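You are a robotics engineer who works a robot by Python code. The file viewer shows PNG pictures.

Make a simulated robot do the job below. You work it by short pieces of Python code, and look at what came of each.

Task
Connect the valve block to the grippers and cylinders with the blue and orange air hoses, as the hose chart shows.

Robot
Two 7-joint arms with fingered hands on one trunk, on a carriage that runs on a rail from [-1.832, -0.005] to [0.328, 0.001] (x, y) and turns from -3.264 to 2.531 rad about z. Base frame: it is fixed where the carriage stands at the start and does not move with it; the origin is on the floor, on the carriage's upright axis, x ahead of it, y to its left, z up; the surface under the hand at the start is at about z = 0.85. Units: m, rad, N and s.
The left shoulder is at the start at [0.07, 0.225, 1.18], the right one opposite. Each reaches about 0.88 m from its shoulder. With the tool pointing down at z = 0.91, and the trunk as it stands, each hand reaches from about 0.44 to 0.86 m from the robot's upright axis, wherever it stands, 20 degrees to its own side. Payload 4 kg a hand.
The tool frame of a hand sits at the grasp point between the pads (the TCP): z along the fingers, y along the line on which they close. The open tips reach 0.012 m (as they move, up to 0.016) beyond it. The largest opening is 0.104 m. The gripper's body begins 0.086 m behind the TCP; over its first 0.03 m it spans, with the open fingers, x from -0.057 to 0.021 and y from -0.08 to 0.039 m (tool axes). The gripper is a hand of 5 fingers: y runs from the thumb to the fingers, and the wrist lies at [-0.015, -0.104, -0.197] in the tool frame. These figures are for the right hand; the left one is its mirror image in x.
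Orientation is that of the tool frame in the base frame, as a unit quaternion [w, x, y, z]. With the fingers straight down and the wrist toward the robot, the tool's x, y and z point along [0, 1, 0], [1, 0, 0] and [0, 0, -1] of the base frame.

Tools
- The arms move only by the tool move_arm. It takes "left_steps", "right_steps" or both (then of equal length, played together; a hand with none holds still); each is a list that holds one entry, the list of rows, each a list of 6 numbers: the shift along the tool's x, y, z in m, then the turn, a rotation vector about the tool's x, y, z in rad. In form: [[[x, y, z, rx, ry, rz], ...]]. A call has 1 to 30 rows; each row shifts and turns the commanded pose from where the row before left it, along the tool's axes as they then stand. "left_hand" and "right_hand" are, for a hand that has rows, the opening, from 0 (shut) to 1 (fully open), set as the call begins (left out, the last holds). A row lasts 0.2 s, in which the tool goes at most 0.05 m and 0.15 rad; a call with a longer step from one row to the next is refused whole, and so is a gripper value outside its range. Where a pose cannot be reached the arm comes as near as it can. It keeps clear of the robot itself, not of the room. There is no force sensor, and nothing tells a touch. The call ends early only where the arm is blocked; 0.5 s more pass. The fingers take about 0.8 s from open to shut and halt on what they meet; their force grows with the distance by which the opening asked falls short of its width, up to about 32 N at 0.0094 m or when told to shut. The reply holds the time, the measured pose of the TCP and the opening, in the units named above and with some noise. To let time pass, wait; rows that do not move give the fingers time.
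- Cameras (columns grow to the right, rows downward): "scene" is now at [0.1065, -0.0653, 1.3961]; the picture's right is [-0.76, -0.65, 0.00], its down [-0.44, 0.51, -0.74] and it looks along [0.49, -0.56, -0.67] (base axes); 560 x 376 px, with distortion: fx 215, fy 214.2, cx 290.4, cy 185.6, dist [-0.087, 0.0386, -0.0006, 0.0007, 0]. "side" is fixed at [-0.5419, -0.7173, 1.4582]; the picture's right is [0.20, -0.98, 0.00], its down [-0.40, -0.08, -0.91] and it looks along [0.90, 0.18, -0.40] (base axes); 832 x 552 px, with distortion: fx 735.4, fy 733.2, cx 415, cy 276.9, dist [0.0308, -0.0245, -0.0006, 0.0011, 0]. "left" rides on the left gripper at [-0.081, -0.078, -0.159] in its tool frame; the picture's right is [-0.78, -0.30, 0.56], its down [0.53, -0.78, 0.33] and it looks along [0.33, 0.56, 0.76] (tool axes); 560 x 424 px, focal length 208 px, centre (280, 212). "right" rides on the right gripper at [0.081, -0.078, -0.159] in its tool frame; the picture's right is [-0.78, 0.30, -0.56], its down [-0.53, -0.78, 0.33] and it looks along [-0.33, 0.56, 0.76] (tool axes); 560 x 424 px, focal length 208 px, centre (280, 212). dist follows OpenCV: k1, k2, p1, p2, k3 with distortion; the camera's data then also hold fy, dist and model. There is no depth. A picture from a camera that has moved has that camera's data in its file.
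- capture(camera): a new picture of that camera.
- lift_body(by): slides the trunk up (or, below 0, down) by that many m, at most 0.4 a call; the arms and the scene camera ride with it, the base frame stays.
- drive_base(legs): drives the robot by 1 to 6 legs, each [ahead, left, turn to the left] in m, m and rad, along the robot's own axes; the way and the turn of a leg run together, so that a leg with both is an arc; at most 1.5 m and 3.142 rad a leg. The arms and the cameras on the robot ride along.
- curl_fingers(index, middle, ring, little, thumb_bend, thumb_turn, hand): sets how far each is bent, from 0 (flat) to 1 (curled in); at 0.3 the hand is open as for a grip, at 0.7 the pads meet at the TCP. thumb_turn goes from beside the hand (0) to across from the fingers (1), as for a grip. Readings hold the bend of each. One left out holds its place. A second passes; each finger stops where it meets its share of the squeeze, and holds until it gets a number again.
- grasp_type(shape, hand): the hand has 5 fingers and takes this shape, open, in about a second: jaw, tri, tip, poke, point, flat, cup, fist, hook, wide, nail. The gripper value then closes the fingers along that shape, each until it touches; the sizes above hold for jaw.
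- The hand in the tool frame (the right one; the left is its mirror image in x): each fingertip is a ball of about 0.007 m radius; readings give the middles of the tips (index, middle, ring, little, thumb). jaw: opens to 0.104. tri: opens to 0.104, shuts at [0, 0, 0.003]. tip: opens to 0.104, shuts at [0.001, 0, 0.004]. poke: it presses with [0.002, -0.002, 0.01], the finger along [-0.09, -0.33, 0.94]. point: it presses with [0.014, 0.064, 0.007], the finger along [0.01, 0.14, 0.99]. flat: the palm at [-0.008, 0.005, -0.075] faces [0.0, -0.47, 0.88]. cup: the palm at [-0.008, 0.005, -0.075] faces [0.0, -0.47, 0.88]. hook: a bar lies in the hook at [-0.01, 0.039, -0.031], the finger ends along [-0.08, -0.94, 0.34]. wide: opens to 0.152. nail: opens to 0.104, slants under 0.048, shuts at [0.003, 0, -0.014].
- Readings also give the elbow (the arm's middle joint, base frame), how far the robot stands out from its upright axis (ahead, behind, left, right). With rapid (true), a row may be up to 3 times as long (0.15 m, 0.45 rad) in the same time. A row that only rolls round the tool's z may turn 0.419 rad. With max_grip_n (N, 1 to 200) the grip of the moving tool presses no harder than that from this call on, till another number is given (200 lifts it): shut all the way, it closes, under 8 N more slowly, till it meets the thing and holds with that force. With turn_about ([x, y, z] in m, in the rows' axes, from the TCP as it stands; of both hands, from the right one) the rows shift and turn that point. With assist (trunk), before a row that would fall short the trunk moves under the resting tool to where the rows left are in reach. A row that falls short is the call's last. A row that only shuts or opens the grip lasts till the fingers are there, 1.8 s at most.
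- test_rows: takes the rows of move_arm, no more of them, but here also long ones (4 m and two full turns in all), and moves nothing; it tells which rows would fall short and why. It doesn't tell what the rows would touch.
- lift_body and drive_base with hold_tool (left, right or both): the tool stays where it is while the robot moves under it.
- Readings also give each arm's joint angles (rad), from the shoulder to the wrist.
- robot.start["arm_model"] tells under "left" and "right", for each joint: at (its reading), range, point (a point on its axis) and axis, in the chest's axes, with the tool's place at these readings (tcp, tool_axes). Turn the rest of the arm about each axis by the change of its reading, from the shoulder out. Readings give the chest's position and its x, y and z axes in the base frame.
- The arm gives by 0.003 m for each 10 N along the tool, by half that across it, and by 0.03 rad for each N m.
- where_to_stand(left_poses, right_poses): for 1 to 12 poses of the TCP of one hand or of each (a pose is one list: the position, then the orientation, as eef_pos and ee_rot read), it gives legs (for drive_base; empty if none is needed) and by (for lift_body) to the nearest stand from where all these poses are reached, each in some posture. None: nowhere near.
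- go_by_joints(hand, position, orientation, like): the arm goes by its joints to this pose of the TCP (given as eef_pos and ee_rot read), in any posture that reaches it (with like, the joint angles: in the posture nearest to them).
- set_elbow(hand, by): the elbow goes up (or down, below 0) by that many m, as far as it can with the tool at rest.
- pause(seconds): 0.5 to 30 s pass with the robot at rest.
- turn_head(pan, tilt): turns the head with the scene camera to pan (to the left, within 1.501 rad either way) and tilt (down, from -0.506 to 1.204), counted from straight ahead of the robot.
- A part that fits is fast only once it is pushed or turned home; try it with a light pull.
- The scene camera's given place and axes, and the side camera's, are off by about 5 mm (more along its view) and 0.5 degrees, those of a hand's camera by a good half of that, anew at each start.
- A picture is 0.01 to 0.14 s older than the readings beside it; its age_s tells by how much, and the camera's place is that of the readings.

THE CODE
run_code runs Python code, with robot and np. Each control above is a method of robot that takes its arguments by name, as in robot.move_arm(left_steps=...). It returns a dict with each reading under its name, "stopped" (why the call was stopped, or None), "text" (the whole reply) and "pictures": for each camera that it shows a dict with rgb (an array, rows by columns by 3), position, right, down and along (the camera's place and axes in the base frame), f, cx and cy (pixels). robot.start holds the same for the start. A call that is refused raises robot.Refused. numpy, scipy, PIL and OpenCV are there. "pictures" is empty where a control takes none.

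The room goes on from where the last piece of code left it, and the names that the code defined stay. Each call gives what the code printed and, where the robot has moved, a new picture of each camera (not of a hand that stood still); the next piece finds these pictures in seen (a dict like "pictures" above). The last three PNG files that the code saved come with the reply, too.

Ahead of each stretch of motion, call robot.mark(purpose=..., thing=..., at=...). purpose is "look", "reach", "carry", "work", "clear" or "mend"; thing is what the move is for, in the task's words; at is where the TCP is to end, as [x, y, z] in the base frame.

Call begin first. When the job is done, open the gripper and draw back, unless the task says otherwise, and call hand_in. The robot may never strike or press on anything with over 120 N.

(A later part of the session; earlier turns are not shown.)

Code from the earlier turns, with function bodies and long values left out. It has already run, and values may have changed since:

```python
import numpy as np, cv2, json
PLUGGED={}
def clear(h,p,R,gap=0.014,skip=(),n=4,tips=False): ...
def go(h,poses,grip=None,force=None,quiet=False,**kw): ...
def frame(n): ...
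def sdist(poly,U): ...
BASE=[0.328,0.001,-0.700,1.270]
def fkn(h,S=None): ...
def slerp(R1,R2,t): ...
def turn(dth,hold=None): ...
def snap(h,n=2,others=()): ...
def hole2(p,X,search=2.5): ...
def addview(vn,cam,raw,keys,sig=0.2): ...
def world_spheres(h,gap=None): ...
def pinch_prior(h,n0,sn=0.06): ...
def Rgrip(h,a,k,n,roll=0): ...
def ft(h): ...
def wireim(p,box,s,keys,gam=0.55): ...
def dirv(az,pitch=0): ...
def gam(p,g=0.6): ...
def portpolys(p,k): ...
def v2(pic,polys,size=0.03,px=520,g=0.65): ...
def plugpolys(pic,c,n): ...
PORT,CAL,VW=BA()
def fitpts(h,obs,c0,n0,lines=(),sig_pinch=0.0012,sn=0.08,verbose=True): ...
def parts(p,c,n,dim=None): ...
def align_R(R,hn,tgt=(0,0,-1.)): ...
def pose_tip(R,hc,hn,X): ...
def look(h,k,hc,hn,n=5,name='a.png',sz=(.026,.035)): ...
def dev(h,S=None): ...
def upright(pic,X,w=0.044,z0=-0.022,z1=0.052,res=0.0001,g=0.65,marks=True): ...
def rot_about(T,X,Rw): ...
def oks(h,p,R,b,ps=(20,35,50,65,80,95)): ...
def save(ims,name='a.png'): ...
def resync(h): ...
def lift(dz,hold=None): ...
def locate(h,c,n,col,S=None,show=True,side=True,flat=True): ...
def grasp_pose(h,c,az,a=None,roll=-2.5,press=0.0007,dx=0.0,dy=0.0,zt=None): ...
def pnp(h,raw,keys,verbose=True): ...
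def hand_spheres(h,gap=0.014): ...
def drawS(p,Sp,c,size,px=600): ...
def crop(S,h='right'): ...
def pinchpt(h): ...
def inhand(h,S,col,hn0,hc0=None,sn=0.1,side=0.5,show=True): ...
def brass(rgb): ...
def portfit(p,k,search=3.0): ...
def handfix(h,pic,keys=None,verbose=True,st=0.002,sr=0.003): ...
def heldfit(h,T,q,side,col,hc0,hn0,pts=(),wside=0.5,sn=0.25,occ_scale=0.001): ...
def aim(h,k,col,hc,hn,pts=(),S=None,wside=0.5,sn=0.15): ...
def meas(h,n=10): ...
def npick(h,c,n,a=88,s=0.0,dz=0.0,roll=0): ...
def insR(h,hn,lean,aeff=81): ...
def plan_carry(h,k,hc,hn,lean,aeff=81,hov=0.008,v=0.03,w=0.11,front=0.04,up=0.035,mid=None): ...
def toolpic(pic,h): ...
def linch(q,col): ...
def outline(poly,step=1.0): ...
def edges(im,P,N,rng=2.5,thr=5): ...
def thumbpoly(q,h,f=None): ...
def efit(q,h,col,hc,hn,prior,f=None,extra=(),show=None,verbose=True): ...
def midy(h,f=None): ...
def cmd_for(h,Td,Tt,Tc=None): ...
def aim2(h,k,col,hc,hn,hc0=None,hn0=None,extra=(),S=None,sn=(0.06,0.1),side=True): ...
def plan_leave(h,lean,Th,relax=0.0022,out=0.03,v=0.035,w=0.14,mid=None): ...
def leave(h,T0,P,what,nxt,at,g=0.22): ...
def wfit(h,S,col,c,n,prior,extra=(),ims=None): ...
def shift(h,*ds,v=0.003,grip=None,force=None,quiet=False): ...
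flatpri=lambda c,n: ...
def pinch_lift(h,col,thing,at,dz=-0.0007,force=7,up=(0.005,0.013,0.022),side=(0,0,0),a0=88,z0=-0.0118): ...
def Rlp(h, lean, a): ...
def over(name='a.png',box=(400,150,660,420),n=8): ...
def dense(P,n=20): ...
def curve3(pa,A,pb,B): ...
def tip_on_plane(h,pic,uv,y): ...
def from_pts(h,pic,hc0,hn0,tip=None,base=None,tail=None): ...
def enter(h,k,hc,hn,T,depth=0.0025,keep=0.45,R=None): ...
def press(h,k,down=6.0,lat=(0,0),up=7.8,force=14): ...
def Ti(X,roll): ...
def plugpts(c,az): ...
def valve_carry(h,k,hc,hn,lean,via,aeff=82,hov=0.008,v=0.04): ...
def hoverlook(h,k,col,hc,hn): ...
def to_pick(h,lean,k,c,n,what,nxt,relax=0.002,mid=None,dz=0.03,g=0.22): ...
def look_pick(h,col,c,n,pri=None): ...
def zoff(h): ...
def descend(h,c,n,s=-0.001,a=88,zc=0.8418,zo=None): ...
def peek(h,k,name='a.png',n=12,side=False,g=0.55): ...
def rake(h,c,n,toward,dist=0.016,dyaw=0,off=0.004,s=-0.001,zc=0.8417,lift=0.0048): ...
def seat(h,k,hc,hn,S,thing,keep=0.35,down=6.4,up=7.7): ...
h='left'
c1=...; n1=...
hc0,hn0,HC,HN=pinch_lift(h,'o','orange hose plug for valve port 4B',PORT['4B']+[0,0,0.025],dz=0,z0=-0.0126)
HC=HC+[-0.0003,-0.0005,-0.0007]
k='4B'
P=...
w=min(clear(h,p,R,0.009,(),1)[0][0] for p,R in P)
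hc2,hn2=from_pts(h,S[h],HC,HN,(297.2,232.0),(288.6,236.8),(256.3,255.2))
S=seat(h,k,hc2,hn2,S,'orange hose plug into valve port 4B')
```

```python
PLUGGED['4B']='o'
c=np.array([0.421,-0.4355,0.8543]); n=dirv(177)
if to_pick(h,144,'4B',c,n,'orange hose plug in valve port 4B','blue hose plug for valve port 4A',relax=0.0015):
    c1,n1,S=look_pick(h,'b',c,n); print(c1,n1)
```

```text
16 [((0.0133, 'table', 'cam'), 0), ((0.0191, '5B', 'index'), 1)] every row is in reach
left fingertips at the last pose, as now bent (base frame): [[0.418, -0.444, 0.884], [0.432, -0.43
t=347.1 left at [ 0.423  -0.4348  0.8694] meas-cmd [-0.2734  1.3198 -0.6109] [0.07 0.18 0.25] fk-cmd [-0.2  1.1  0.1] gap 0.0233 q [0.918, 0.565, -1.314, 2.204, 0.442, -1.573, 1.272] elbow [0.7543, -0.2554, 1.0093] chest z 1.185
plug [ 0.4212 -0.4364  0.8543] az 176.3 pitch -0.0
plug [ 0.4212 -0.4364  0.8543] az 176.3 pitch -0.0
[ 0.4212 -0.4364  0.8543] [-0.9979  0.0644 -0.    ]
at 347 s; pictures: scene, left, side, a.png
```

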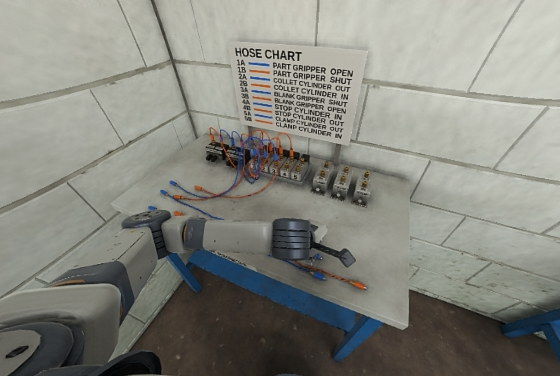

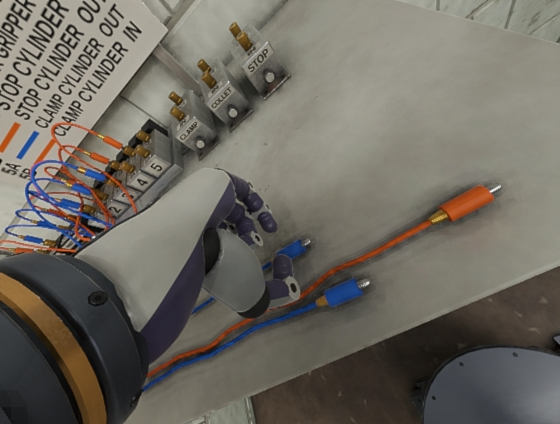

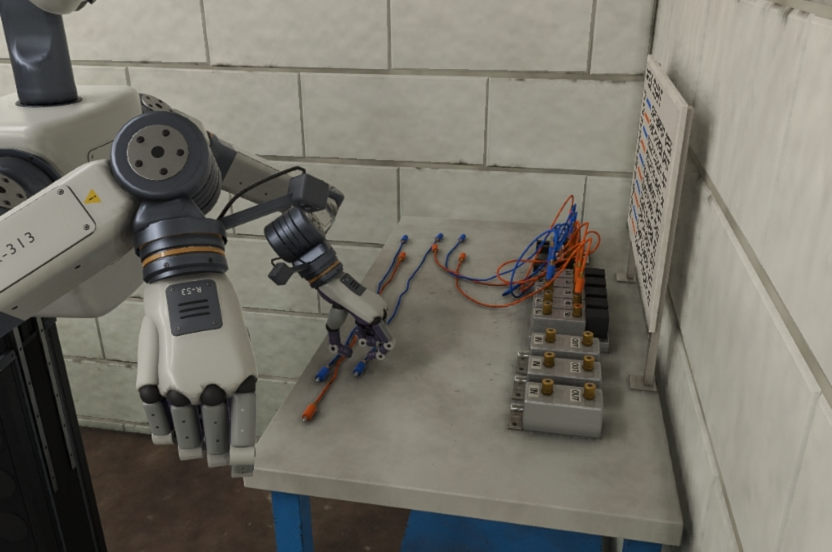

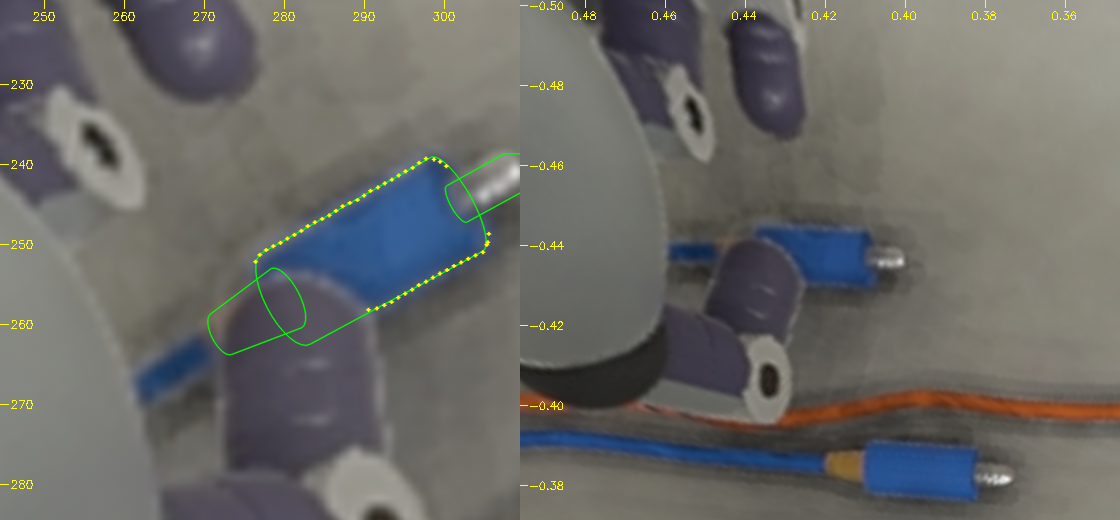

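```python
descend(h,c1,n1)
hc0,hn0,HC,HN=pinch_lift(h,'b','blue hose plug for valve port 4A',PORT['4A']+[0,0,0.025],dz=0,z0=-0.0126)
HC=HC+[-0.0003,-0.0005,-0.0007]; print(HC,HN)
for lean in (136,144,148,150):
    R1=insR(h,HN,lean,81); T=pose_tip(R1,HC,HN,PORT['4A']-[0,0,0.006]); print(lean,clear(h,*T,0.022,skip=('4A',)),len(oks(h,T[0],T[1],BASE)))
```

```text
t=348.2 left at [ 0.4237 -0.4356  0.8435] meas-cmd [-0.7613  1.4684  1.5153] [ 0.05  0.06 -0.21] fk-cmd [-1.3  0.8  1.2] gap 0.0229 q [0.874, 0.576, -1.344, 2.164, 0.387, -1.497, 1.255] elbow [0.7559, -0.2457, 1.0017] chest z 1.1851
t=349.7 left at [ 0.4235 -0.4357  0.8417] meas-cmd [-0.9613  1.3684 -0.2847] [ 0.05  0.06 -0.21] fk-cmd [-0.6  0.7  0.6] gap 0.0092 q [0.873, 0.578, -1.344, 2.164, 0.386, -1.496, 1.257] elbow [0.7595, -0.2459, 0.998] chest z 1.185
 tips idx [ -3.9  10.6 -15.3] mid [  8.1  -3.5 -50.5] thumb [ -2.9 -13.4 -16.5] bend [0.75, 0.96, 0.98, 0.99, 0.5, 1.0]
 in hand mm [ -3.9  -0.1 -12.7] n [-1.    -0.009  0.029] a 88.4 tip [-26.4  -0.3 -12.1] fat [-0.14  0.35] pts 48 7 rms 0.26
t=350.7 left at [ 0.4232 -0.4356  0.8626] meas-cmd [-1.2613  1.4684 -1.3847] [ 0.16 -0.06 -0.21] fk-cmd [-1.4  1.6 -0. ] gap 0.0085 q [0.901, 0.572, -1.312, 2.196, 0.433, -1.545, 1.248] elbow [0.7555, -0.2496, 1.0039] chest z 1.185
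 tips idx [ -3.9  10.7 -14.3] mid [  7.8  -3.2 -57.9] thumb [ -2.9 -13.4 -16.5] bend [0.75, 1.0, 1.0, 1.0, 0.5, 1.0]
 in hand mm [ -3.8  -0.1 -12.8] n [-0.999 -0.007  0.032] a 88.2 tip [-26.3  -0.3 -12. ] fat [-0.22  0.09] pts 48 7 rms 0.11
[-0.0041 -0.0006 -0.0135] [-0.9995 -0.0071  0.0319]
136 [(0.0078, '5A', 'index'), (0.0113, 'table', 'cam'), (0.0141, '3A', 'thumb'), (0.0198, '4B', 'index')] 8
144 [(0.0085, '5A', 'index'), (0.0113, 'table', 'cam'), (0.0166, '4B', 'index'), (0.0167, '5B', 'index')] 8
148 [(0.0087, '5A', 'index'), (0.0113, 'table', 'cam'), (0.0144, '5B', 'index'), (0.0147, '4B', 'index')] 8
150 [(0.0088, '5A', 'index'), (0.0113, 'table', 'cam'), (0.0134, '5B', 'index'), (0.0136, '4B', 'index')] 8
at 351 s; pictures: scene, left, side, a.png
```

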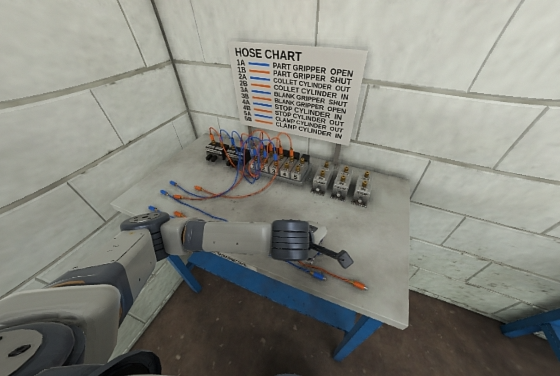

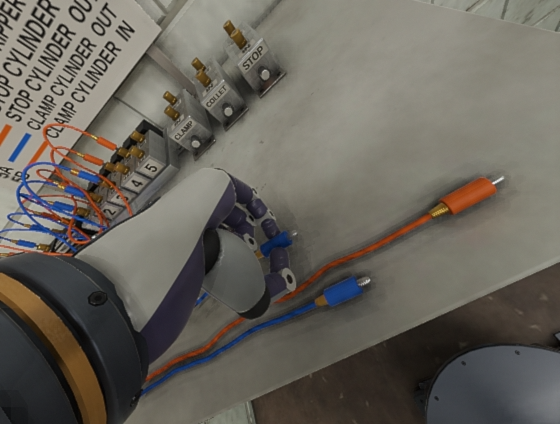

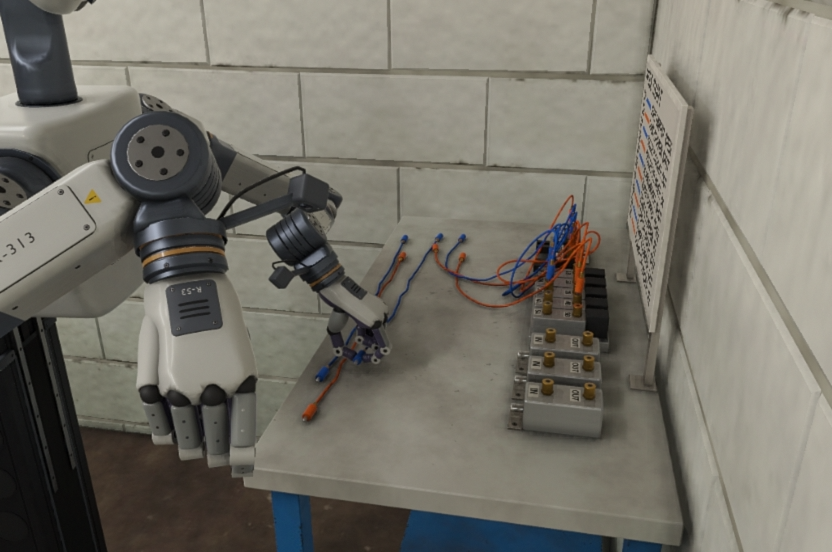

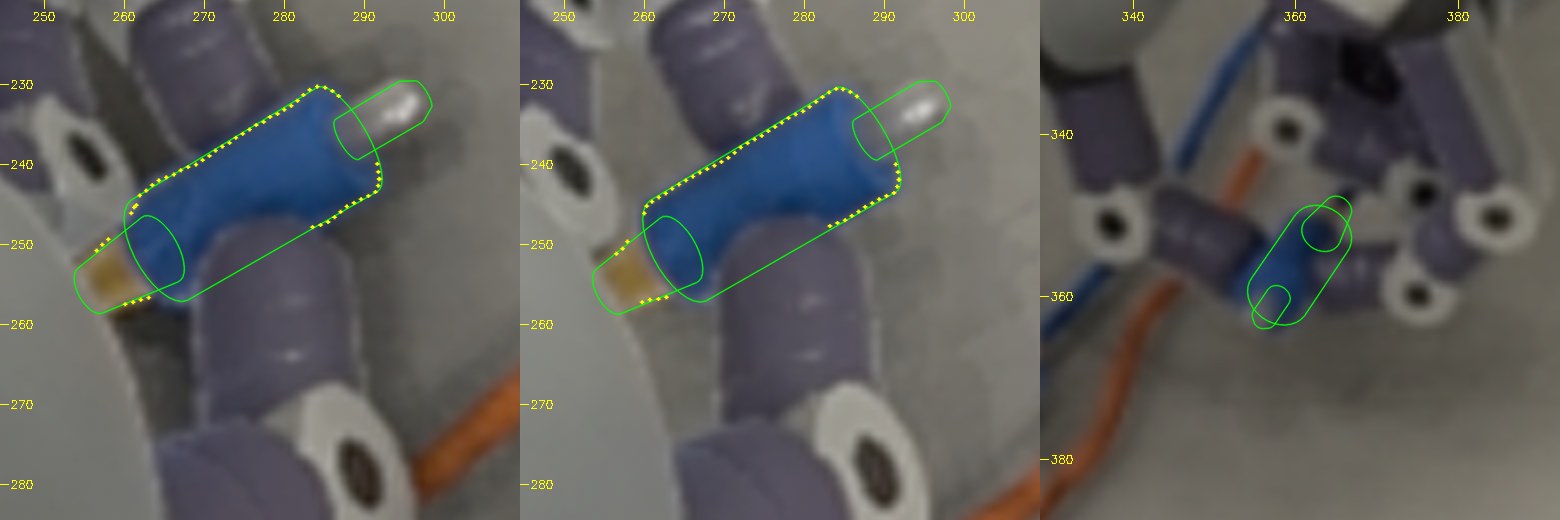

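```python
k='4A'
P=valve_carry(h,k,HC,HN,148,[(np.array([0.455,-0.47,0.94]),Rlp(h,171,22)),(np.array([0.535,-0.59,1.0]),Rlp(h,156,62))],aeff=81)
w=min(clear(h,p,R,0.009,(),1)[0][0] for p,R in P)
if w>0.004:
    go(h,P,grip=0,force=8); S=hoverlook(h,k,'b',HC,HN)
```

```text
seat [(0.0087, '5A', 'index'), (0.0113, 'table', 'cam'), (0.0144, '5B', 'index'), (0.0147, '4B', 'index')]
22 rows; clearance [((0.0173, '4B', 'index'), 21), ((0.0183, '4B', 'index'), 20), ((0.022, '4B', 'index'), 19)]
every row is in reach
left fingertips at the last pose, as now bent (base frame): [[0.621, -0.725, 0.95], [0.591, -0.692, 0.968], [0.588, -0.688, 0.986], [0.588, -0.685, 0.999], [0.631, -0.705, 0.951]]
t=355.6 left at [ 0.6388 -0.7241  0.9512] meas-cmd [-0.7831  1.3353 -0.1271] [-0.09 -0.06 -0.06] fk-cmd [-1.3  2.1 -0.7] gap 0.0083 q [1.41, 0.468, -1.902, 1.405, -0.12, -1.194, 0.506] elbow [0.7338, -0.3243, 1.1281] chest z 1.1836
handfix [-2.   2.1 -1.3] [-0.31  0.12 -0.02] [('2A', [4.0, -1.5]), ('4A', [0.6, -0.6]), ('5A', [0.3, -0.4]), ('1B', [-0.7, 0.6]), ('3B', [-0.3, 0.7]), ('4B', [-0.6, 0.3]), ('5B', [0.5, 0.3]), ('C1o', [-1.0, -0.0])]
 in hand mm [ -3.7  -0.6 -12.2] n [-0.996 -0.012 -0.086] a 95.0 tip [-26.1  -0.8 -14.2] fat [-0.06 -0.19] pts 39 3 rms 0.35
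 fit tip px [296.5 231.1]
at 356 s; pictures: scene, left, side, a.png
```

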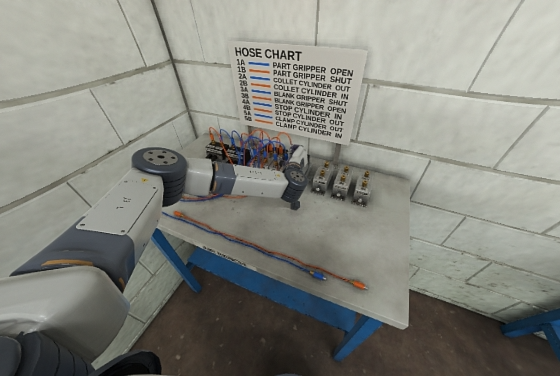

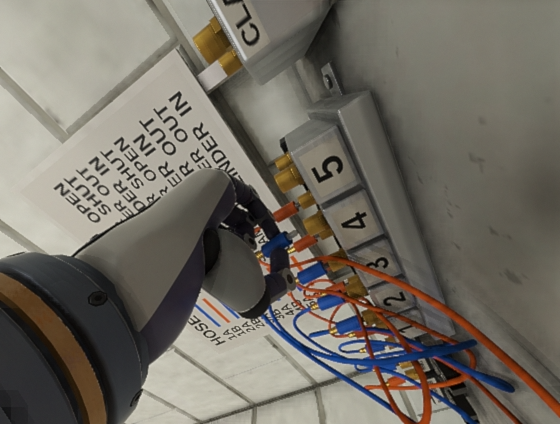

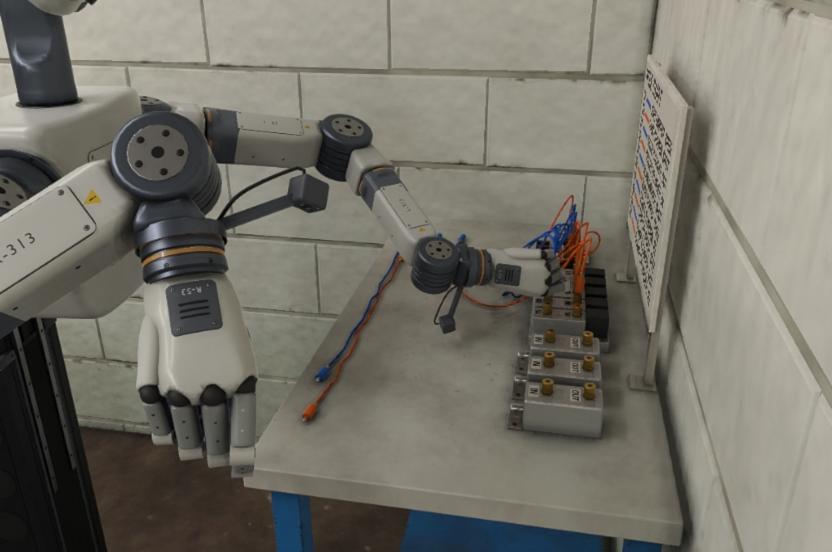

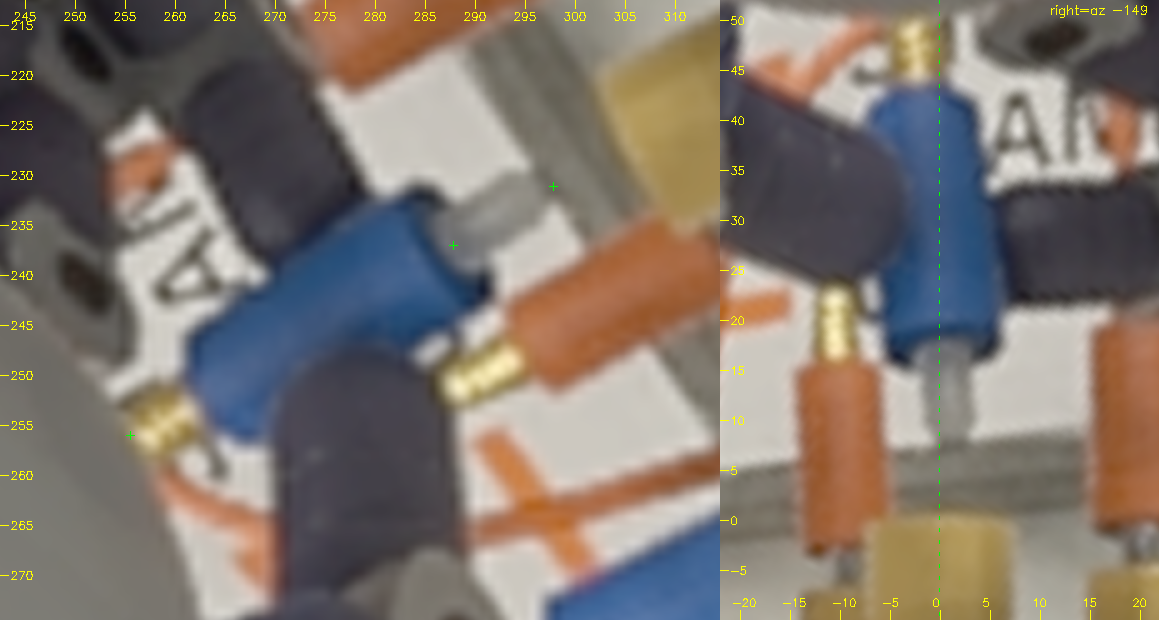

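```python
hc2,hn2=from_pts(h,S[h],HC,HN,(296.9,231.8),(287.9,236.9),(255.8,256.0))
S=seat(h,k,hc2,hn2,S,'blue hose plug into valve port 4A')
```

```text
in hand [ -3.4  -0.6 -13.3] [-1.    -0.007  0.03 ] a 88.3 len err mm -0.9
 tip-port [-1.8  1.9  7.3] tilt 7.2 az 151.0
t=357.3 left at [ 0.6389 -0.7263  0.9423] meas-cmd [-0.8869  0.0687  1.5858] [-0.09 -0.06 -0.06] fk-cmd [-1.6  1.8  0.7] gap 0.0082 q [1.391, 0.459, -1.901, 1.382, -0.136, -1.185, 0.518] elbow [0.7326, -0.3257, 1.1234] chest z 1.1836
 handfix [-1.8  2.5  0.8]
 give on entry 2.2
t=358.4 left at [ 0.6369 -0.7247  0.9383] meas-cmd [-2.8869  1.6687  3.9858] [-0.38  0.1  -0.02] fk-cmd [-2.1  1.8  2.7] gap 0.006 q [1.382, 0.456, -1.901, 1.375, -0.148, -1.183, 0.525] elbow [0.7325, -0.3289, 1.1199] chest z 1.1826
 handfix [-2.7  3.2  3.7]
t=359.3 left at [ 0.6383 -0.7248  0.9396] meas-cmd [-1.4869  1.5687 -2.4142] [0.04 0.07 0.01] fk-cmd [-1.2  1.5 -1. ] gap 0.0059 q [1.388, 0.463, -1.897, 1.388, -0.14, -1.187, 0.515] elbow [0.7348, -0.3229, 1.122] chest z 1.1839
 handfix [-1.9  3.7 -2.3]
 push 5.0 pull -1.0
at 359 s; pictures: scene, left, side, a.png
```

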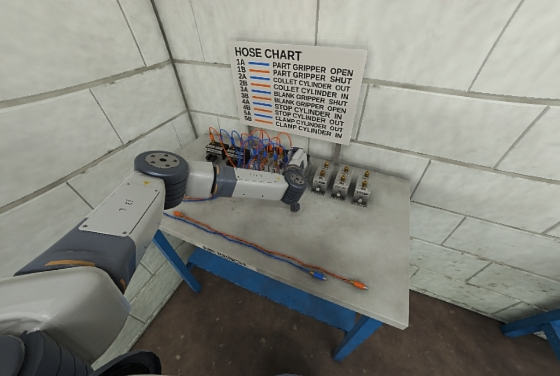

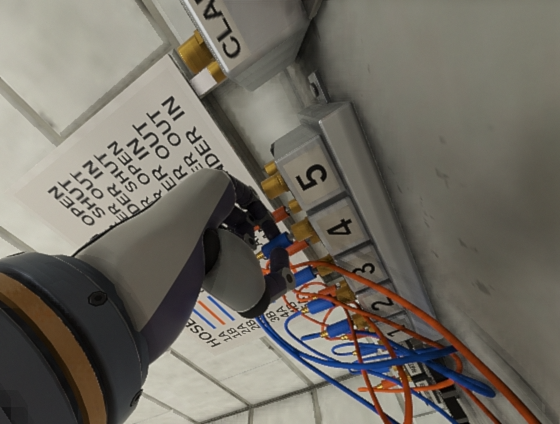

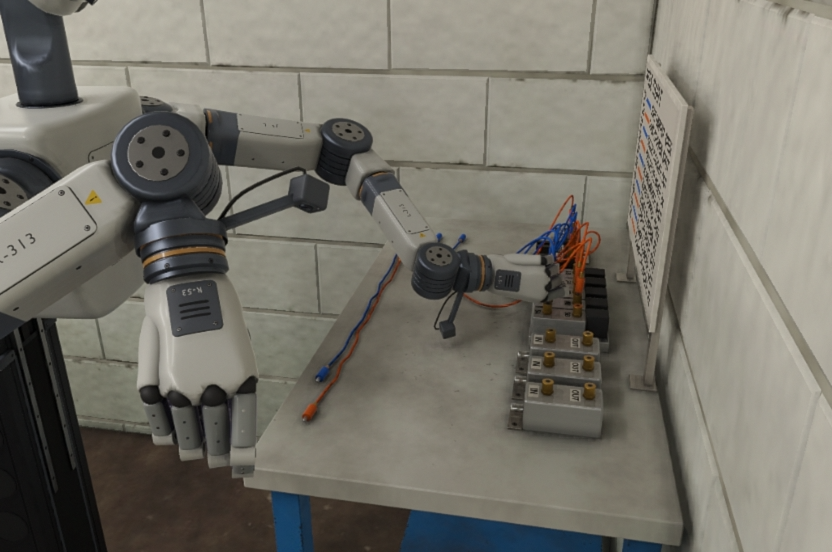

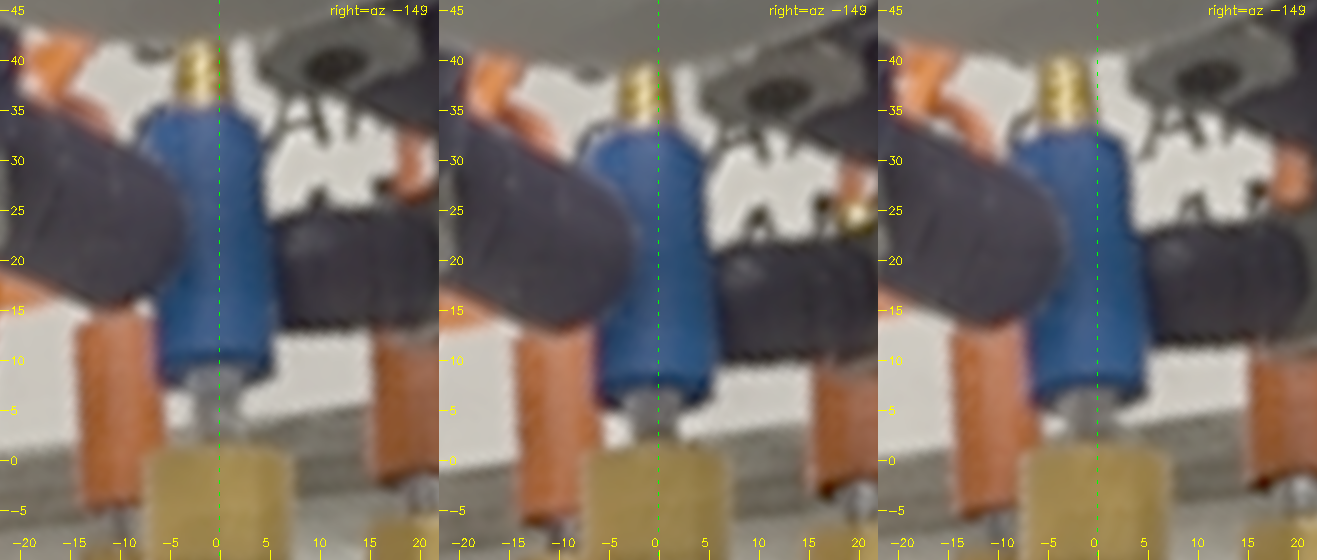

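```python
PLUGGED['4A']='b'
for c,az in (((0.291,-0.396,0.8543),178),((0.394,-0.383,0.8543),179)):
    for dz in (0.03,0.002):
        T=npick(h,np.array(c),dirv(az),88,dz=dz); so=oks(h,T[0],T[1],BASE); print(c,dz,len(so),[(s[0],s[1].round(2).tolist()) for s in so][:3])
for k_ in ('5B','5A'):
  for lean in (120,130,136,144,150):
    R1=insR(h,HN,lean,81); T=pose_tip(R1,HC,HN,PORT[k_]-[0,0,0.006]); print(k_,lean,clear(h,*T,0.022,skip=(k_,)),len(oks(h,T[0],T[1],BASE)))
```

```text
(0.291, -0.396, 0.8543) 0.03 9 [(20, [0.4, -0.03, -1.04, 2.08, -0.16, -1.87, 0.85]), (35, [0.6, 0.07, -1.19, 2.08, 0.04, -1.88, 1.09]), (50, [0.81, 0.13, -1.35, 2.08, 0.23, -1.85, 1.33])]
(0.291, -0.396, 0.8543) 0.002 8 [(20, [0.37, 0.01, -1.06, 2.04, -0.17, -1.78, 0.87]), (35, [0.56, 0.1, -1.22, 2.04, 0.01, -1.8, 1.11]), (50, [0.77, 0.16, -1.39, 2.04, 0.19, -1.78, 1.34])]
(0.394, -0.383, 0.8543) 0.03 8 [(20, [0.27, 0.18, -0.83, 2.31, -0.08, -1.84, 0.71]), (35, [0.46, 0.33, -1.0, 2.31, 0.08, -1.84, 0.96]), (50, [0.68, 0.43, -1.2, 2.31, 0.24, -1.8, 1.21])]
(0.394, -0.383, 0.8543) 0.002 8 [(20, [0.22, 0.22, -0.85, 2.27, -0.1, -1.75, 0.73]), (35, [0.41, 0.36, -1.03, 2.27, 0.04, -1.75, 0.98]), (50, [0.64, 0.45, -1.24, 2.27, 0.18, -1.72, 1.22])]
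5B 120 [(0.0039, '4A', 'thumb'), (0.0044, '4B', 'thumb'), (0.0114, 'table', 'cam'), (0.0166, '5A', 'thumb')] 8
5B 130 [(0.0089, '4A', 'thumb'), (0.0106, '4B', 'thumb'), (0.0114, 'table', 'cam'), (0.0151, '5A', 'thumb')] 8
5B 136 [(0.0107, '4A', 'thumb'), (0.0114, 'table', 'cam'), (0.0139, '4B', 'thumb'), (0.0143, '5A', 'thumb')] 8
5B 144 [(0.0114, 'table', 'cam'), (0.0124, '4A', 'thumb'), (0.0136, '5A', 'thumb'), (0.0172, 'C1i', 'palm')] 7
5B 150 [(0.0114, 'table', 'cam'), (0.0133, '5A', 'thumb'), (0.0136, '4A', 'thumb'), (0.0155, 'C1i', 'palm')] 7
5A 120 [(0.0053, '4A', 'thumb'), (0.0115, 'table', 'cam'), (0.0299, 'V', 'index'), (0.0305, '5B', 'index')] 7
5A 130 [(0.0115, 'table', 'cam'), (0.0116, '4A', 'thumb'), (0.0279, '5B', 'index'), (0.0292, 'C1i', 'index')] 8
5A 136 [(0.0115, 'table', 'cam'), (0.0149, '4A', 'thumb'), (0.0262, '5B', 'index'), (0.0275, 'C1i', 'index')] 8
5A 144 [(0.0115, 'table', 'cam'), (0.0187, '4A', 'thumb'), (0.0233, '5B', 'index'), (0.024, 'C1i', 'index')] 8
5A 150 [(0.0115, 'table', 'cam'), (0.0207, '5B', 'index'), (0.021, 'C1i', 'index'), (0.0211, '4A', 'thumb')] 7
at 359 s; pictures: none, as the robot has not moved
```

```python
c=np.array([0.291,-0.3965,0.8543]); n=dirv(178)
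if to_pick(h,148,'4A',c,n,'blue hose plug in valve port 4A','orange hose plug for valve port 5B',relax=0.0013):
    c1,n1,S=look_pick(h,'o',c,n); print(c1,n1)
```

```text
17 [((0.0135, '5A', 'index'), 0), ((0.019, '5A', 'index'), 1)] every row is in reach
left fingertips at the last pose, as now bent (base frame): [[0.288, -0.405, 0.884], [0.302, -0.39
t=365.0 left at [ 0.2931 -0.3955  0.8699] meas-cmd [-0.1839  1.5801 -0.1109] [-0.15  0.07 -0.06] fk-cmd [-1.3  0.7 -0.5] gap 0.0235 q [0.997, 0.159, -1.513, 2.077, 0.382, -1.787, 1.531] elbow [0.631, -0.3197, 1.0005] chest z 1.186
plug [ 0.2928 -0.3986  0.8543] az 176.9 pitch 0.0
plug [ 0.2928 -0.3986  0.8543] az 176.9 pitch 0.0
[ 0.2928 -0.3986  0.8543] [-0.9986  0.0538  0.0007]
at 365 s; pictures: scene, left, side, a.png
```

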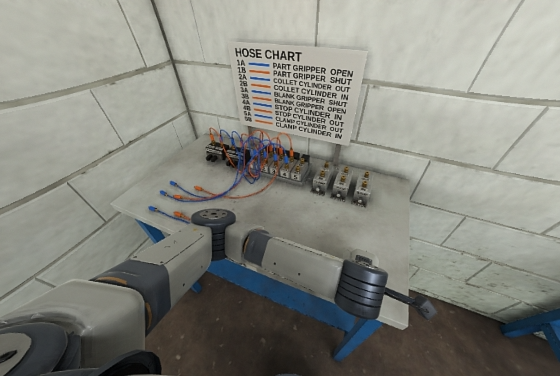

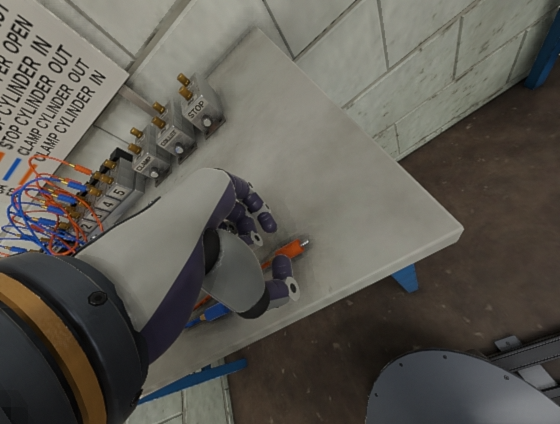

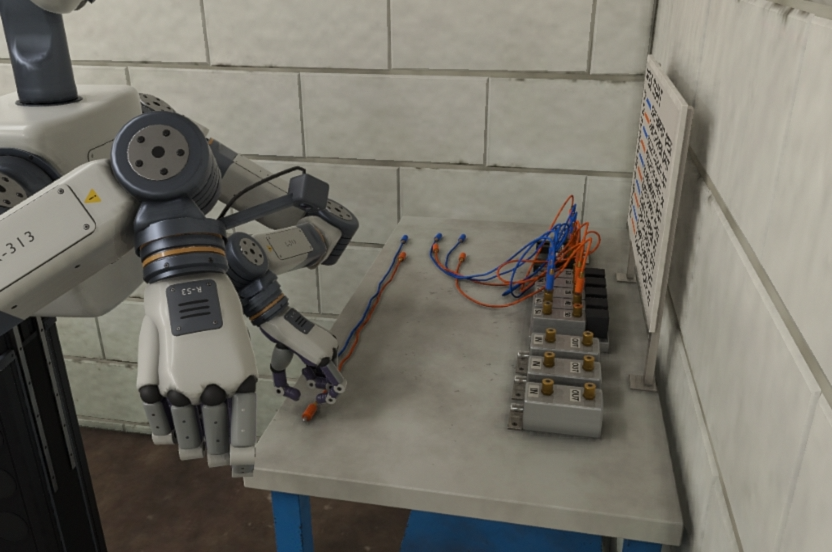

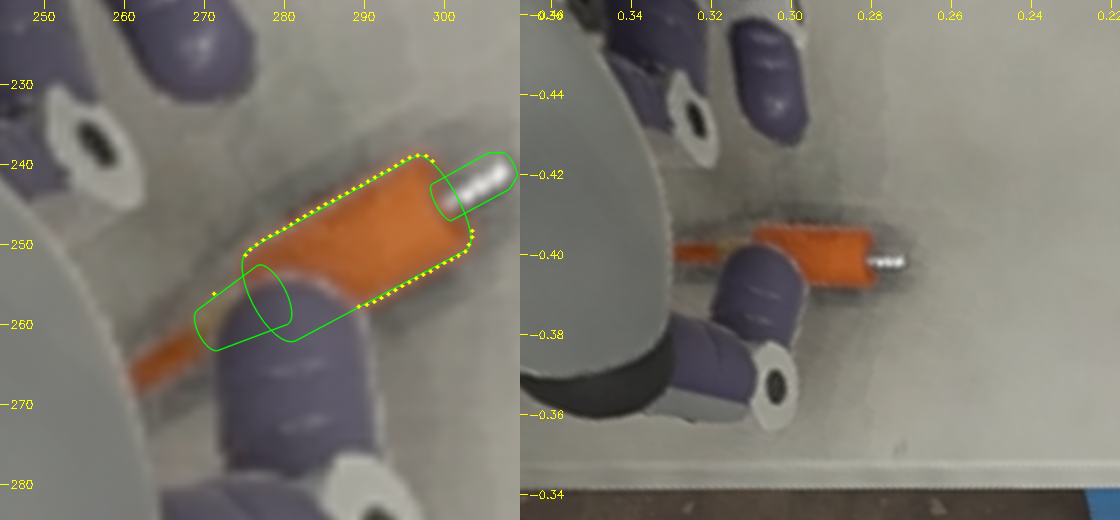

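```python
descend(h,c1,n1)
hc0,hn0,HC,HN=pinch_lift(h,'o','orange hose plug for valve port 5B',PORT['5B']+[0,0,0.025],dz=0,z0=-0.0126)
HC=HC+[-0.0003,-0.0005,-0.0007]; print(HC,HN)
```

```text
t=366.6 left at [ 0.2951 -0.3982  0.8426] meas-cmd [-0.9925  1.0946  0.597 ] [-0.28 -0.04  0.11] fk-cmd [-0.5  0.5  0.5] gap 0.023 q [0.976, 0.187, -1.56, 2.046, 0.342, -1.709, 1.532] elbow [0.6396, -0.3106, 0.9951] chest z 1.1849
t=368.0 left at [ 0.2951 -0.3985  0.8422] meas-cmd [-0.9925  0.7946  0.197 ] [-0.28  0.07  0.23] fk-cmd [-0.7 -0.4  0.2] gap 0.0102 q [0.976, 0.187, -1.56, 2.044, 0.34, -1.707, 1.532] elbow [0.6396, -0.3106, 0.9951] chest z 1.1848
 tips idx [ -4.   10.4 -13.1] mid [  8.8  -3.2 -50. ] thumb [ -3.1 -12.7 -16.3] bend [0.75, 0.95, 0.97, 0.98, 0.5, 1.0]
 in hand mm [ -4.8   0.2 -12.8] n [-1.    -0.013  0.029] a 88.4 tip [-27.3  -0.1 -12.1] fat [ 0.14 -0.01] pts 48 7 rms 0.21
t=369.7 left at [ 0.2947 -0.3985  0.8635] meas-cmd [-1.3925  0.7946 -0.503 ] [-0.17 -0.05  0.11] fk-cmd [-0.7  0.8 -0.2] gap 0.0089 q [0.997, 0.176, -1.52, 2.075, 0.379, -1.758, 1.518] elbow [0.6377, -0.3162, 1.003] chest z 1.1848
 tips idx [ -4.   10.4 -13.1] mid [  9.1  -2.2 -58.6] thumb [ -3.1 -12.7 -16.3] bend [0.74, 1.0, 1.0, 1.0, 0.5, 1.0]
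 in hand mm [ -5.    0.2 -12.7] n [-1.    -0.018  0.004] a 89.8 tip [-27.5  -0.2 -12.6] fat [ 0.07 -0.  ] pts 48 7 rms 0.09
[-0.0053 -0.0003 -0.0134] [-0.9998 -0.0176  0.0042]
at 370 s; pictures: scene, left, side, a.png
```

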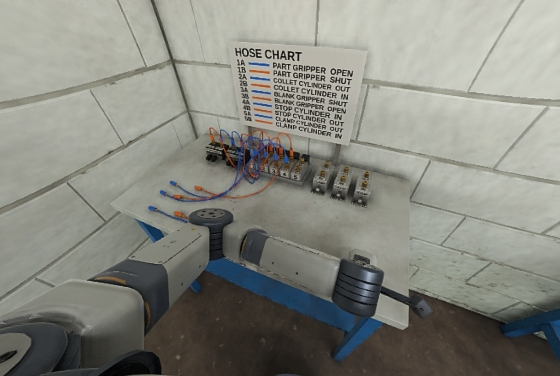

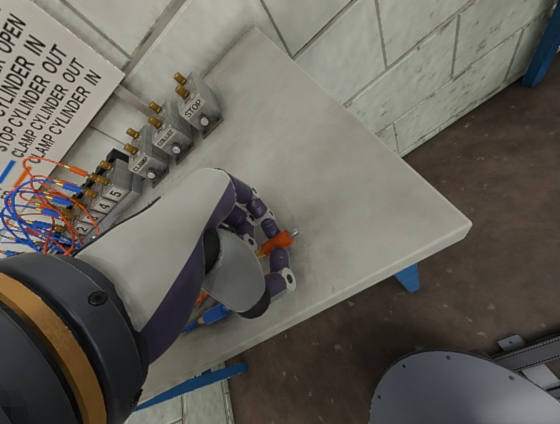

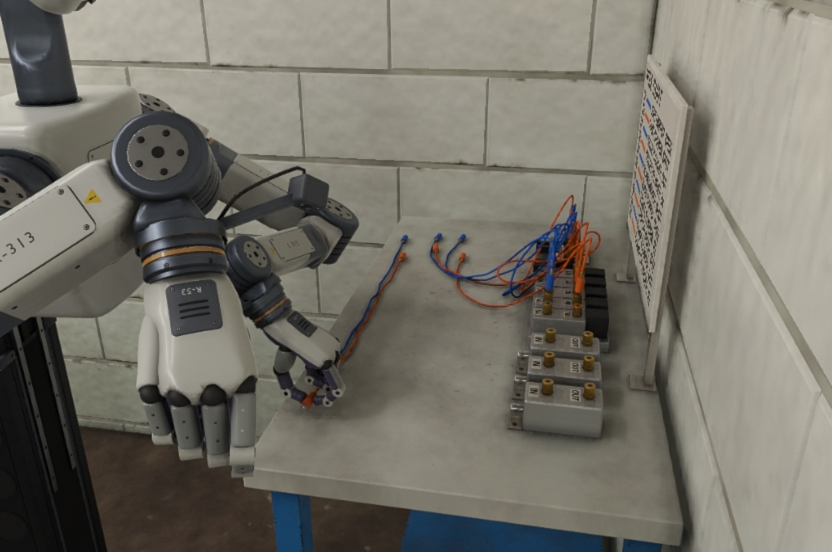

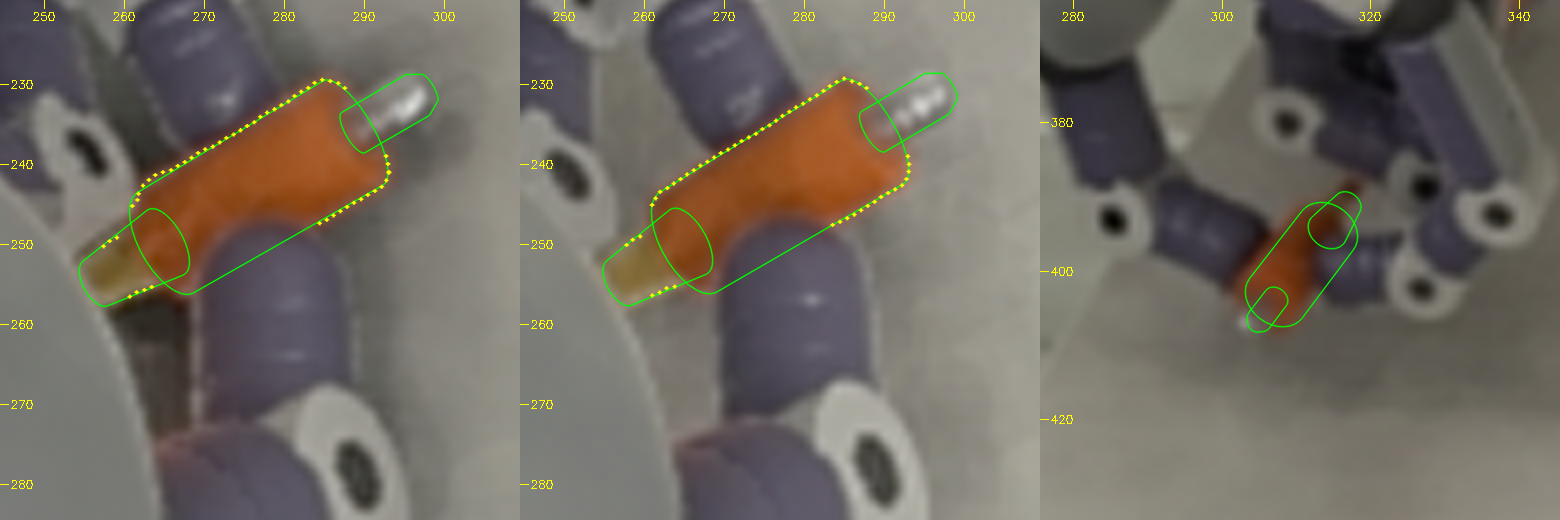

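```python
k='5B'
P=valve_carry(h,k,HC,HN,144,[(np.array([0.345,-0.46,0.94]),Rlp(h,171,22)),(np.array([0.475,-0.62,1.005]),Rlp(h,153,62))],aeff=81)
w=min(clear(h,p,R,0.009,(),1)[0][0] for p,R in P)
if w>0.004:
    go(h,P,grip=0,force=8); S=hoverlook(h,k,'o',HC,HN)
```

```text
seat [(0.0116, 'table', 'cam'), (0.0118, '4A', 'thumb'), (0.0144, '5A', 'thumb'), (0.017, '4B', 'thumb')]
24 rows; clearance [((0.0171, '4B', 'thumb'), 23), ((0.0181, '4B', 'thumb'), 22), ((0.02, '4A', 'thumb'), 21)]
every row is in reach
left fingertips at the last pose, as now bent (base frame): [[0.577, -0.774, 0.951], [0.55, -0.739, 0.97], [0.549, -0.734, 0.987], [0.546, -0.732, 1.0], [0.589, -0.754, 0.952]]
t=375.0 left at [ 0.5952 -0.7746  0.9526] meas-cmd [-1.1106  0.7768  0.0851] [0.08 0.02 0.31] fk-cmd [-1.9  3.1  0.4] gap 0.0084 q [1.487, 0.278, -2.054, 1.173, -0.026, -1.056, 0.614] elbow [0.6772, -0.3601, 1.1484] chest z 1.1846
handfix [-1.1  3.5 -0.5] [ 0.01 -0.01  0.04] [('3B', [-0.3, -0.1]), ('5B', [0.8, 0.3]), ('C1i', [-0.5, -0.7]), ('C1o', [0.1, 0.4])]
 in hand mm [ -4.3  -0.1 -12.7] n [-0.989 -0.066 -0.133] a 97.6 tip [-26.6  -1.6 -15.7] fat [-0.37 -0.91] pts 42 7 rms 0.29
 fit tip px [296.4 231.1]
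at 375 s; pictures: scene, left, side, a.png
```

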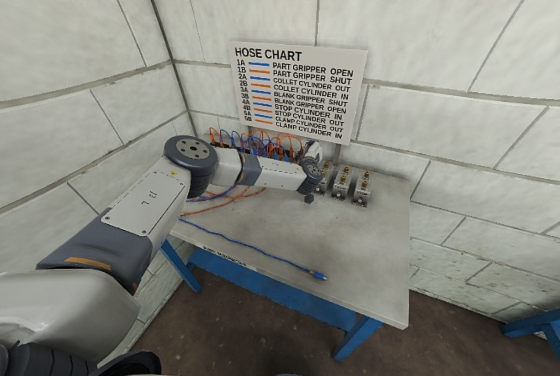

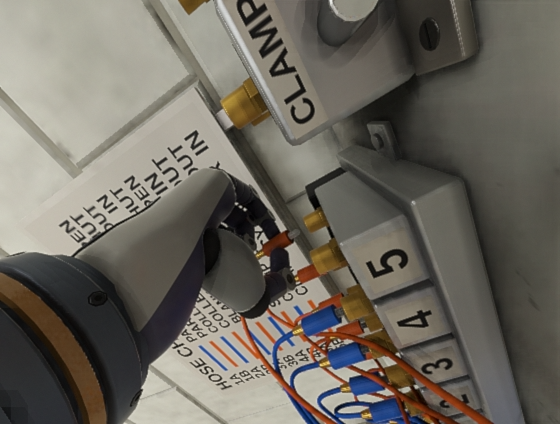

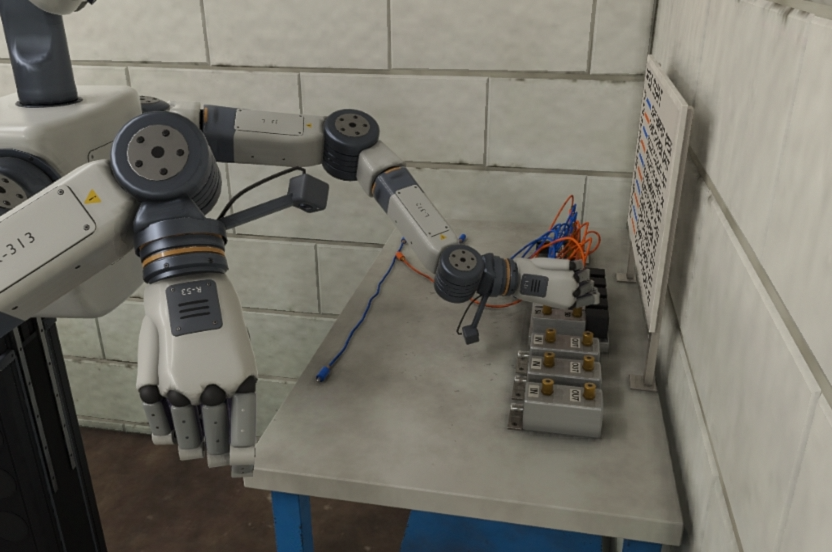

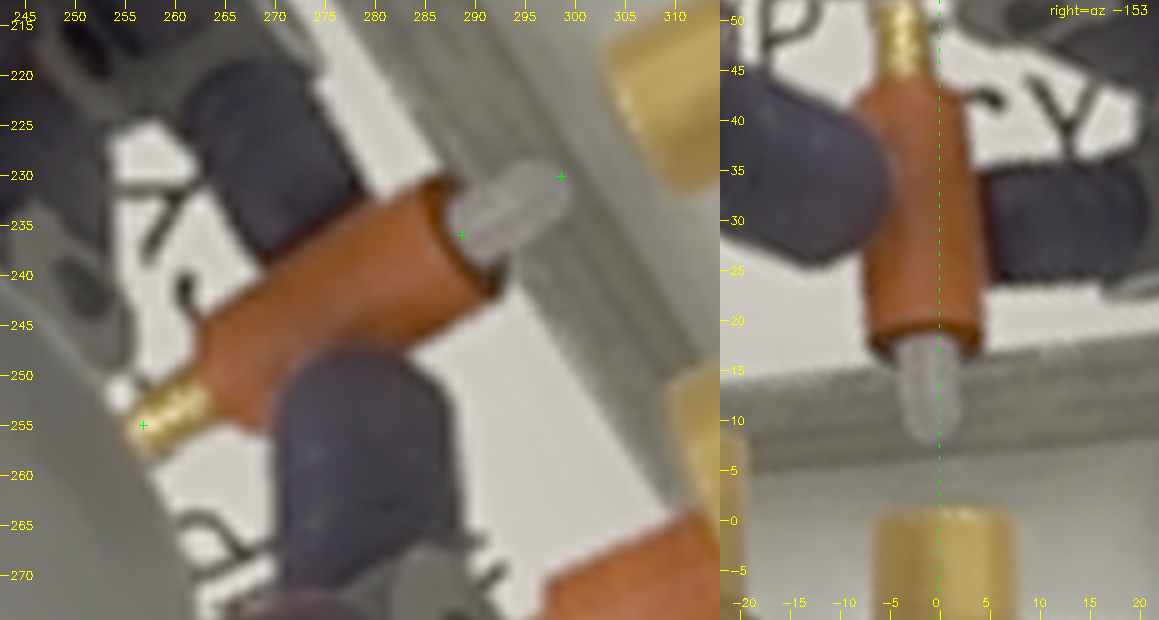

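```python
hc2,hn2=from_pts(h,S[h],HC,HN,(298.3,230.6),(288.9,236.1),(256.6,255.2))
S=seat(h,k,hc2,hn2,S,'orange hose plug into valve port 5B',up=8.0)
```

```text
in hand [ -5.   -0.3 -13.2] [-1.    -0.018  0.011] a 89.3 len err mm 0.1
 tip-port [-0.8  3.3  7.7] tilt 8.3 az 144.0
t=376.4 left at [ 0.5943 -0.7762  0.9412] meas-cmd [-0.9731  1.0977 -0.3493] [0.2  0.16 0.23] fk-cmd [-2.1  3.4  0.6] gap 0.0083 q [1.463, 0.264, -2.053, 1.14, -0.042, -1.045, 0.627] elbow [0.6725, -0.3551, 1.1403] chest z 1.1846
 handfix [-1.5  3.3  0.4]
 give on entry 1.0
t=377.4 left at [ 0.5932 -0.7759  0.9407] meas-cmd [-2.0731  1.3977  5.5507] [-0.12  0.17  0.43] fk-cmd [-1.2  1.1  6.8] gap 0.007 q [1.454, 0.257, -2.049, 1.124, -0.051, -1.042, 0.634] elbow [0.6725, -0.3577, 1.1363] chest z 1.1857
 handfix [-2.4  2.5  4.5]
t=378.4 left at [ 0.5947 -0.7753  0.9429] meas-cmd [-0.5731  1.9977 -0.2493] [0.28 0.13 0.3 ] fk-cmd [-1.1  1.5 -1.4] gap 0.0069 q [1.466, 0.258, -2.063, 1.136, -0.035, -1.045, 0.634] elbow [0.6726, -0.3565, 1.1431] chest z 1.1855
 handfix [-2.2  3.1 -1.3]
 push 5.1 pull -0.8
at 378 s; pictures: scene, left, side, a.png
```

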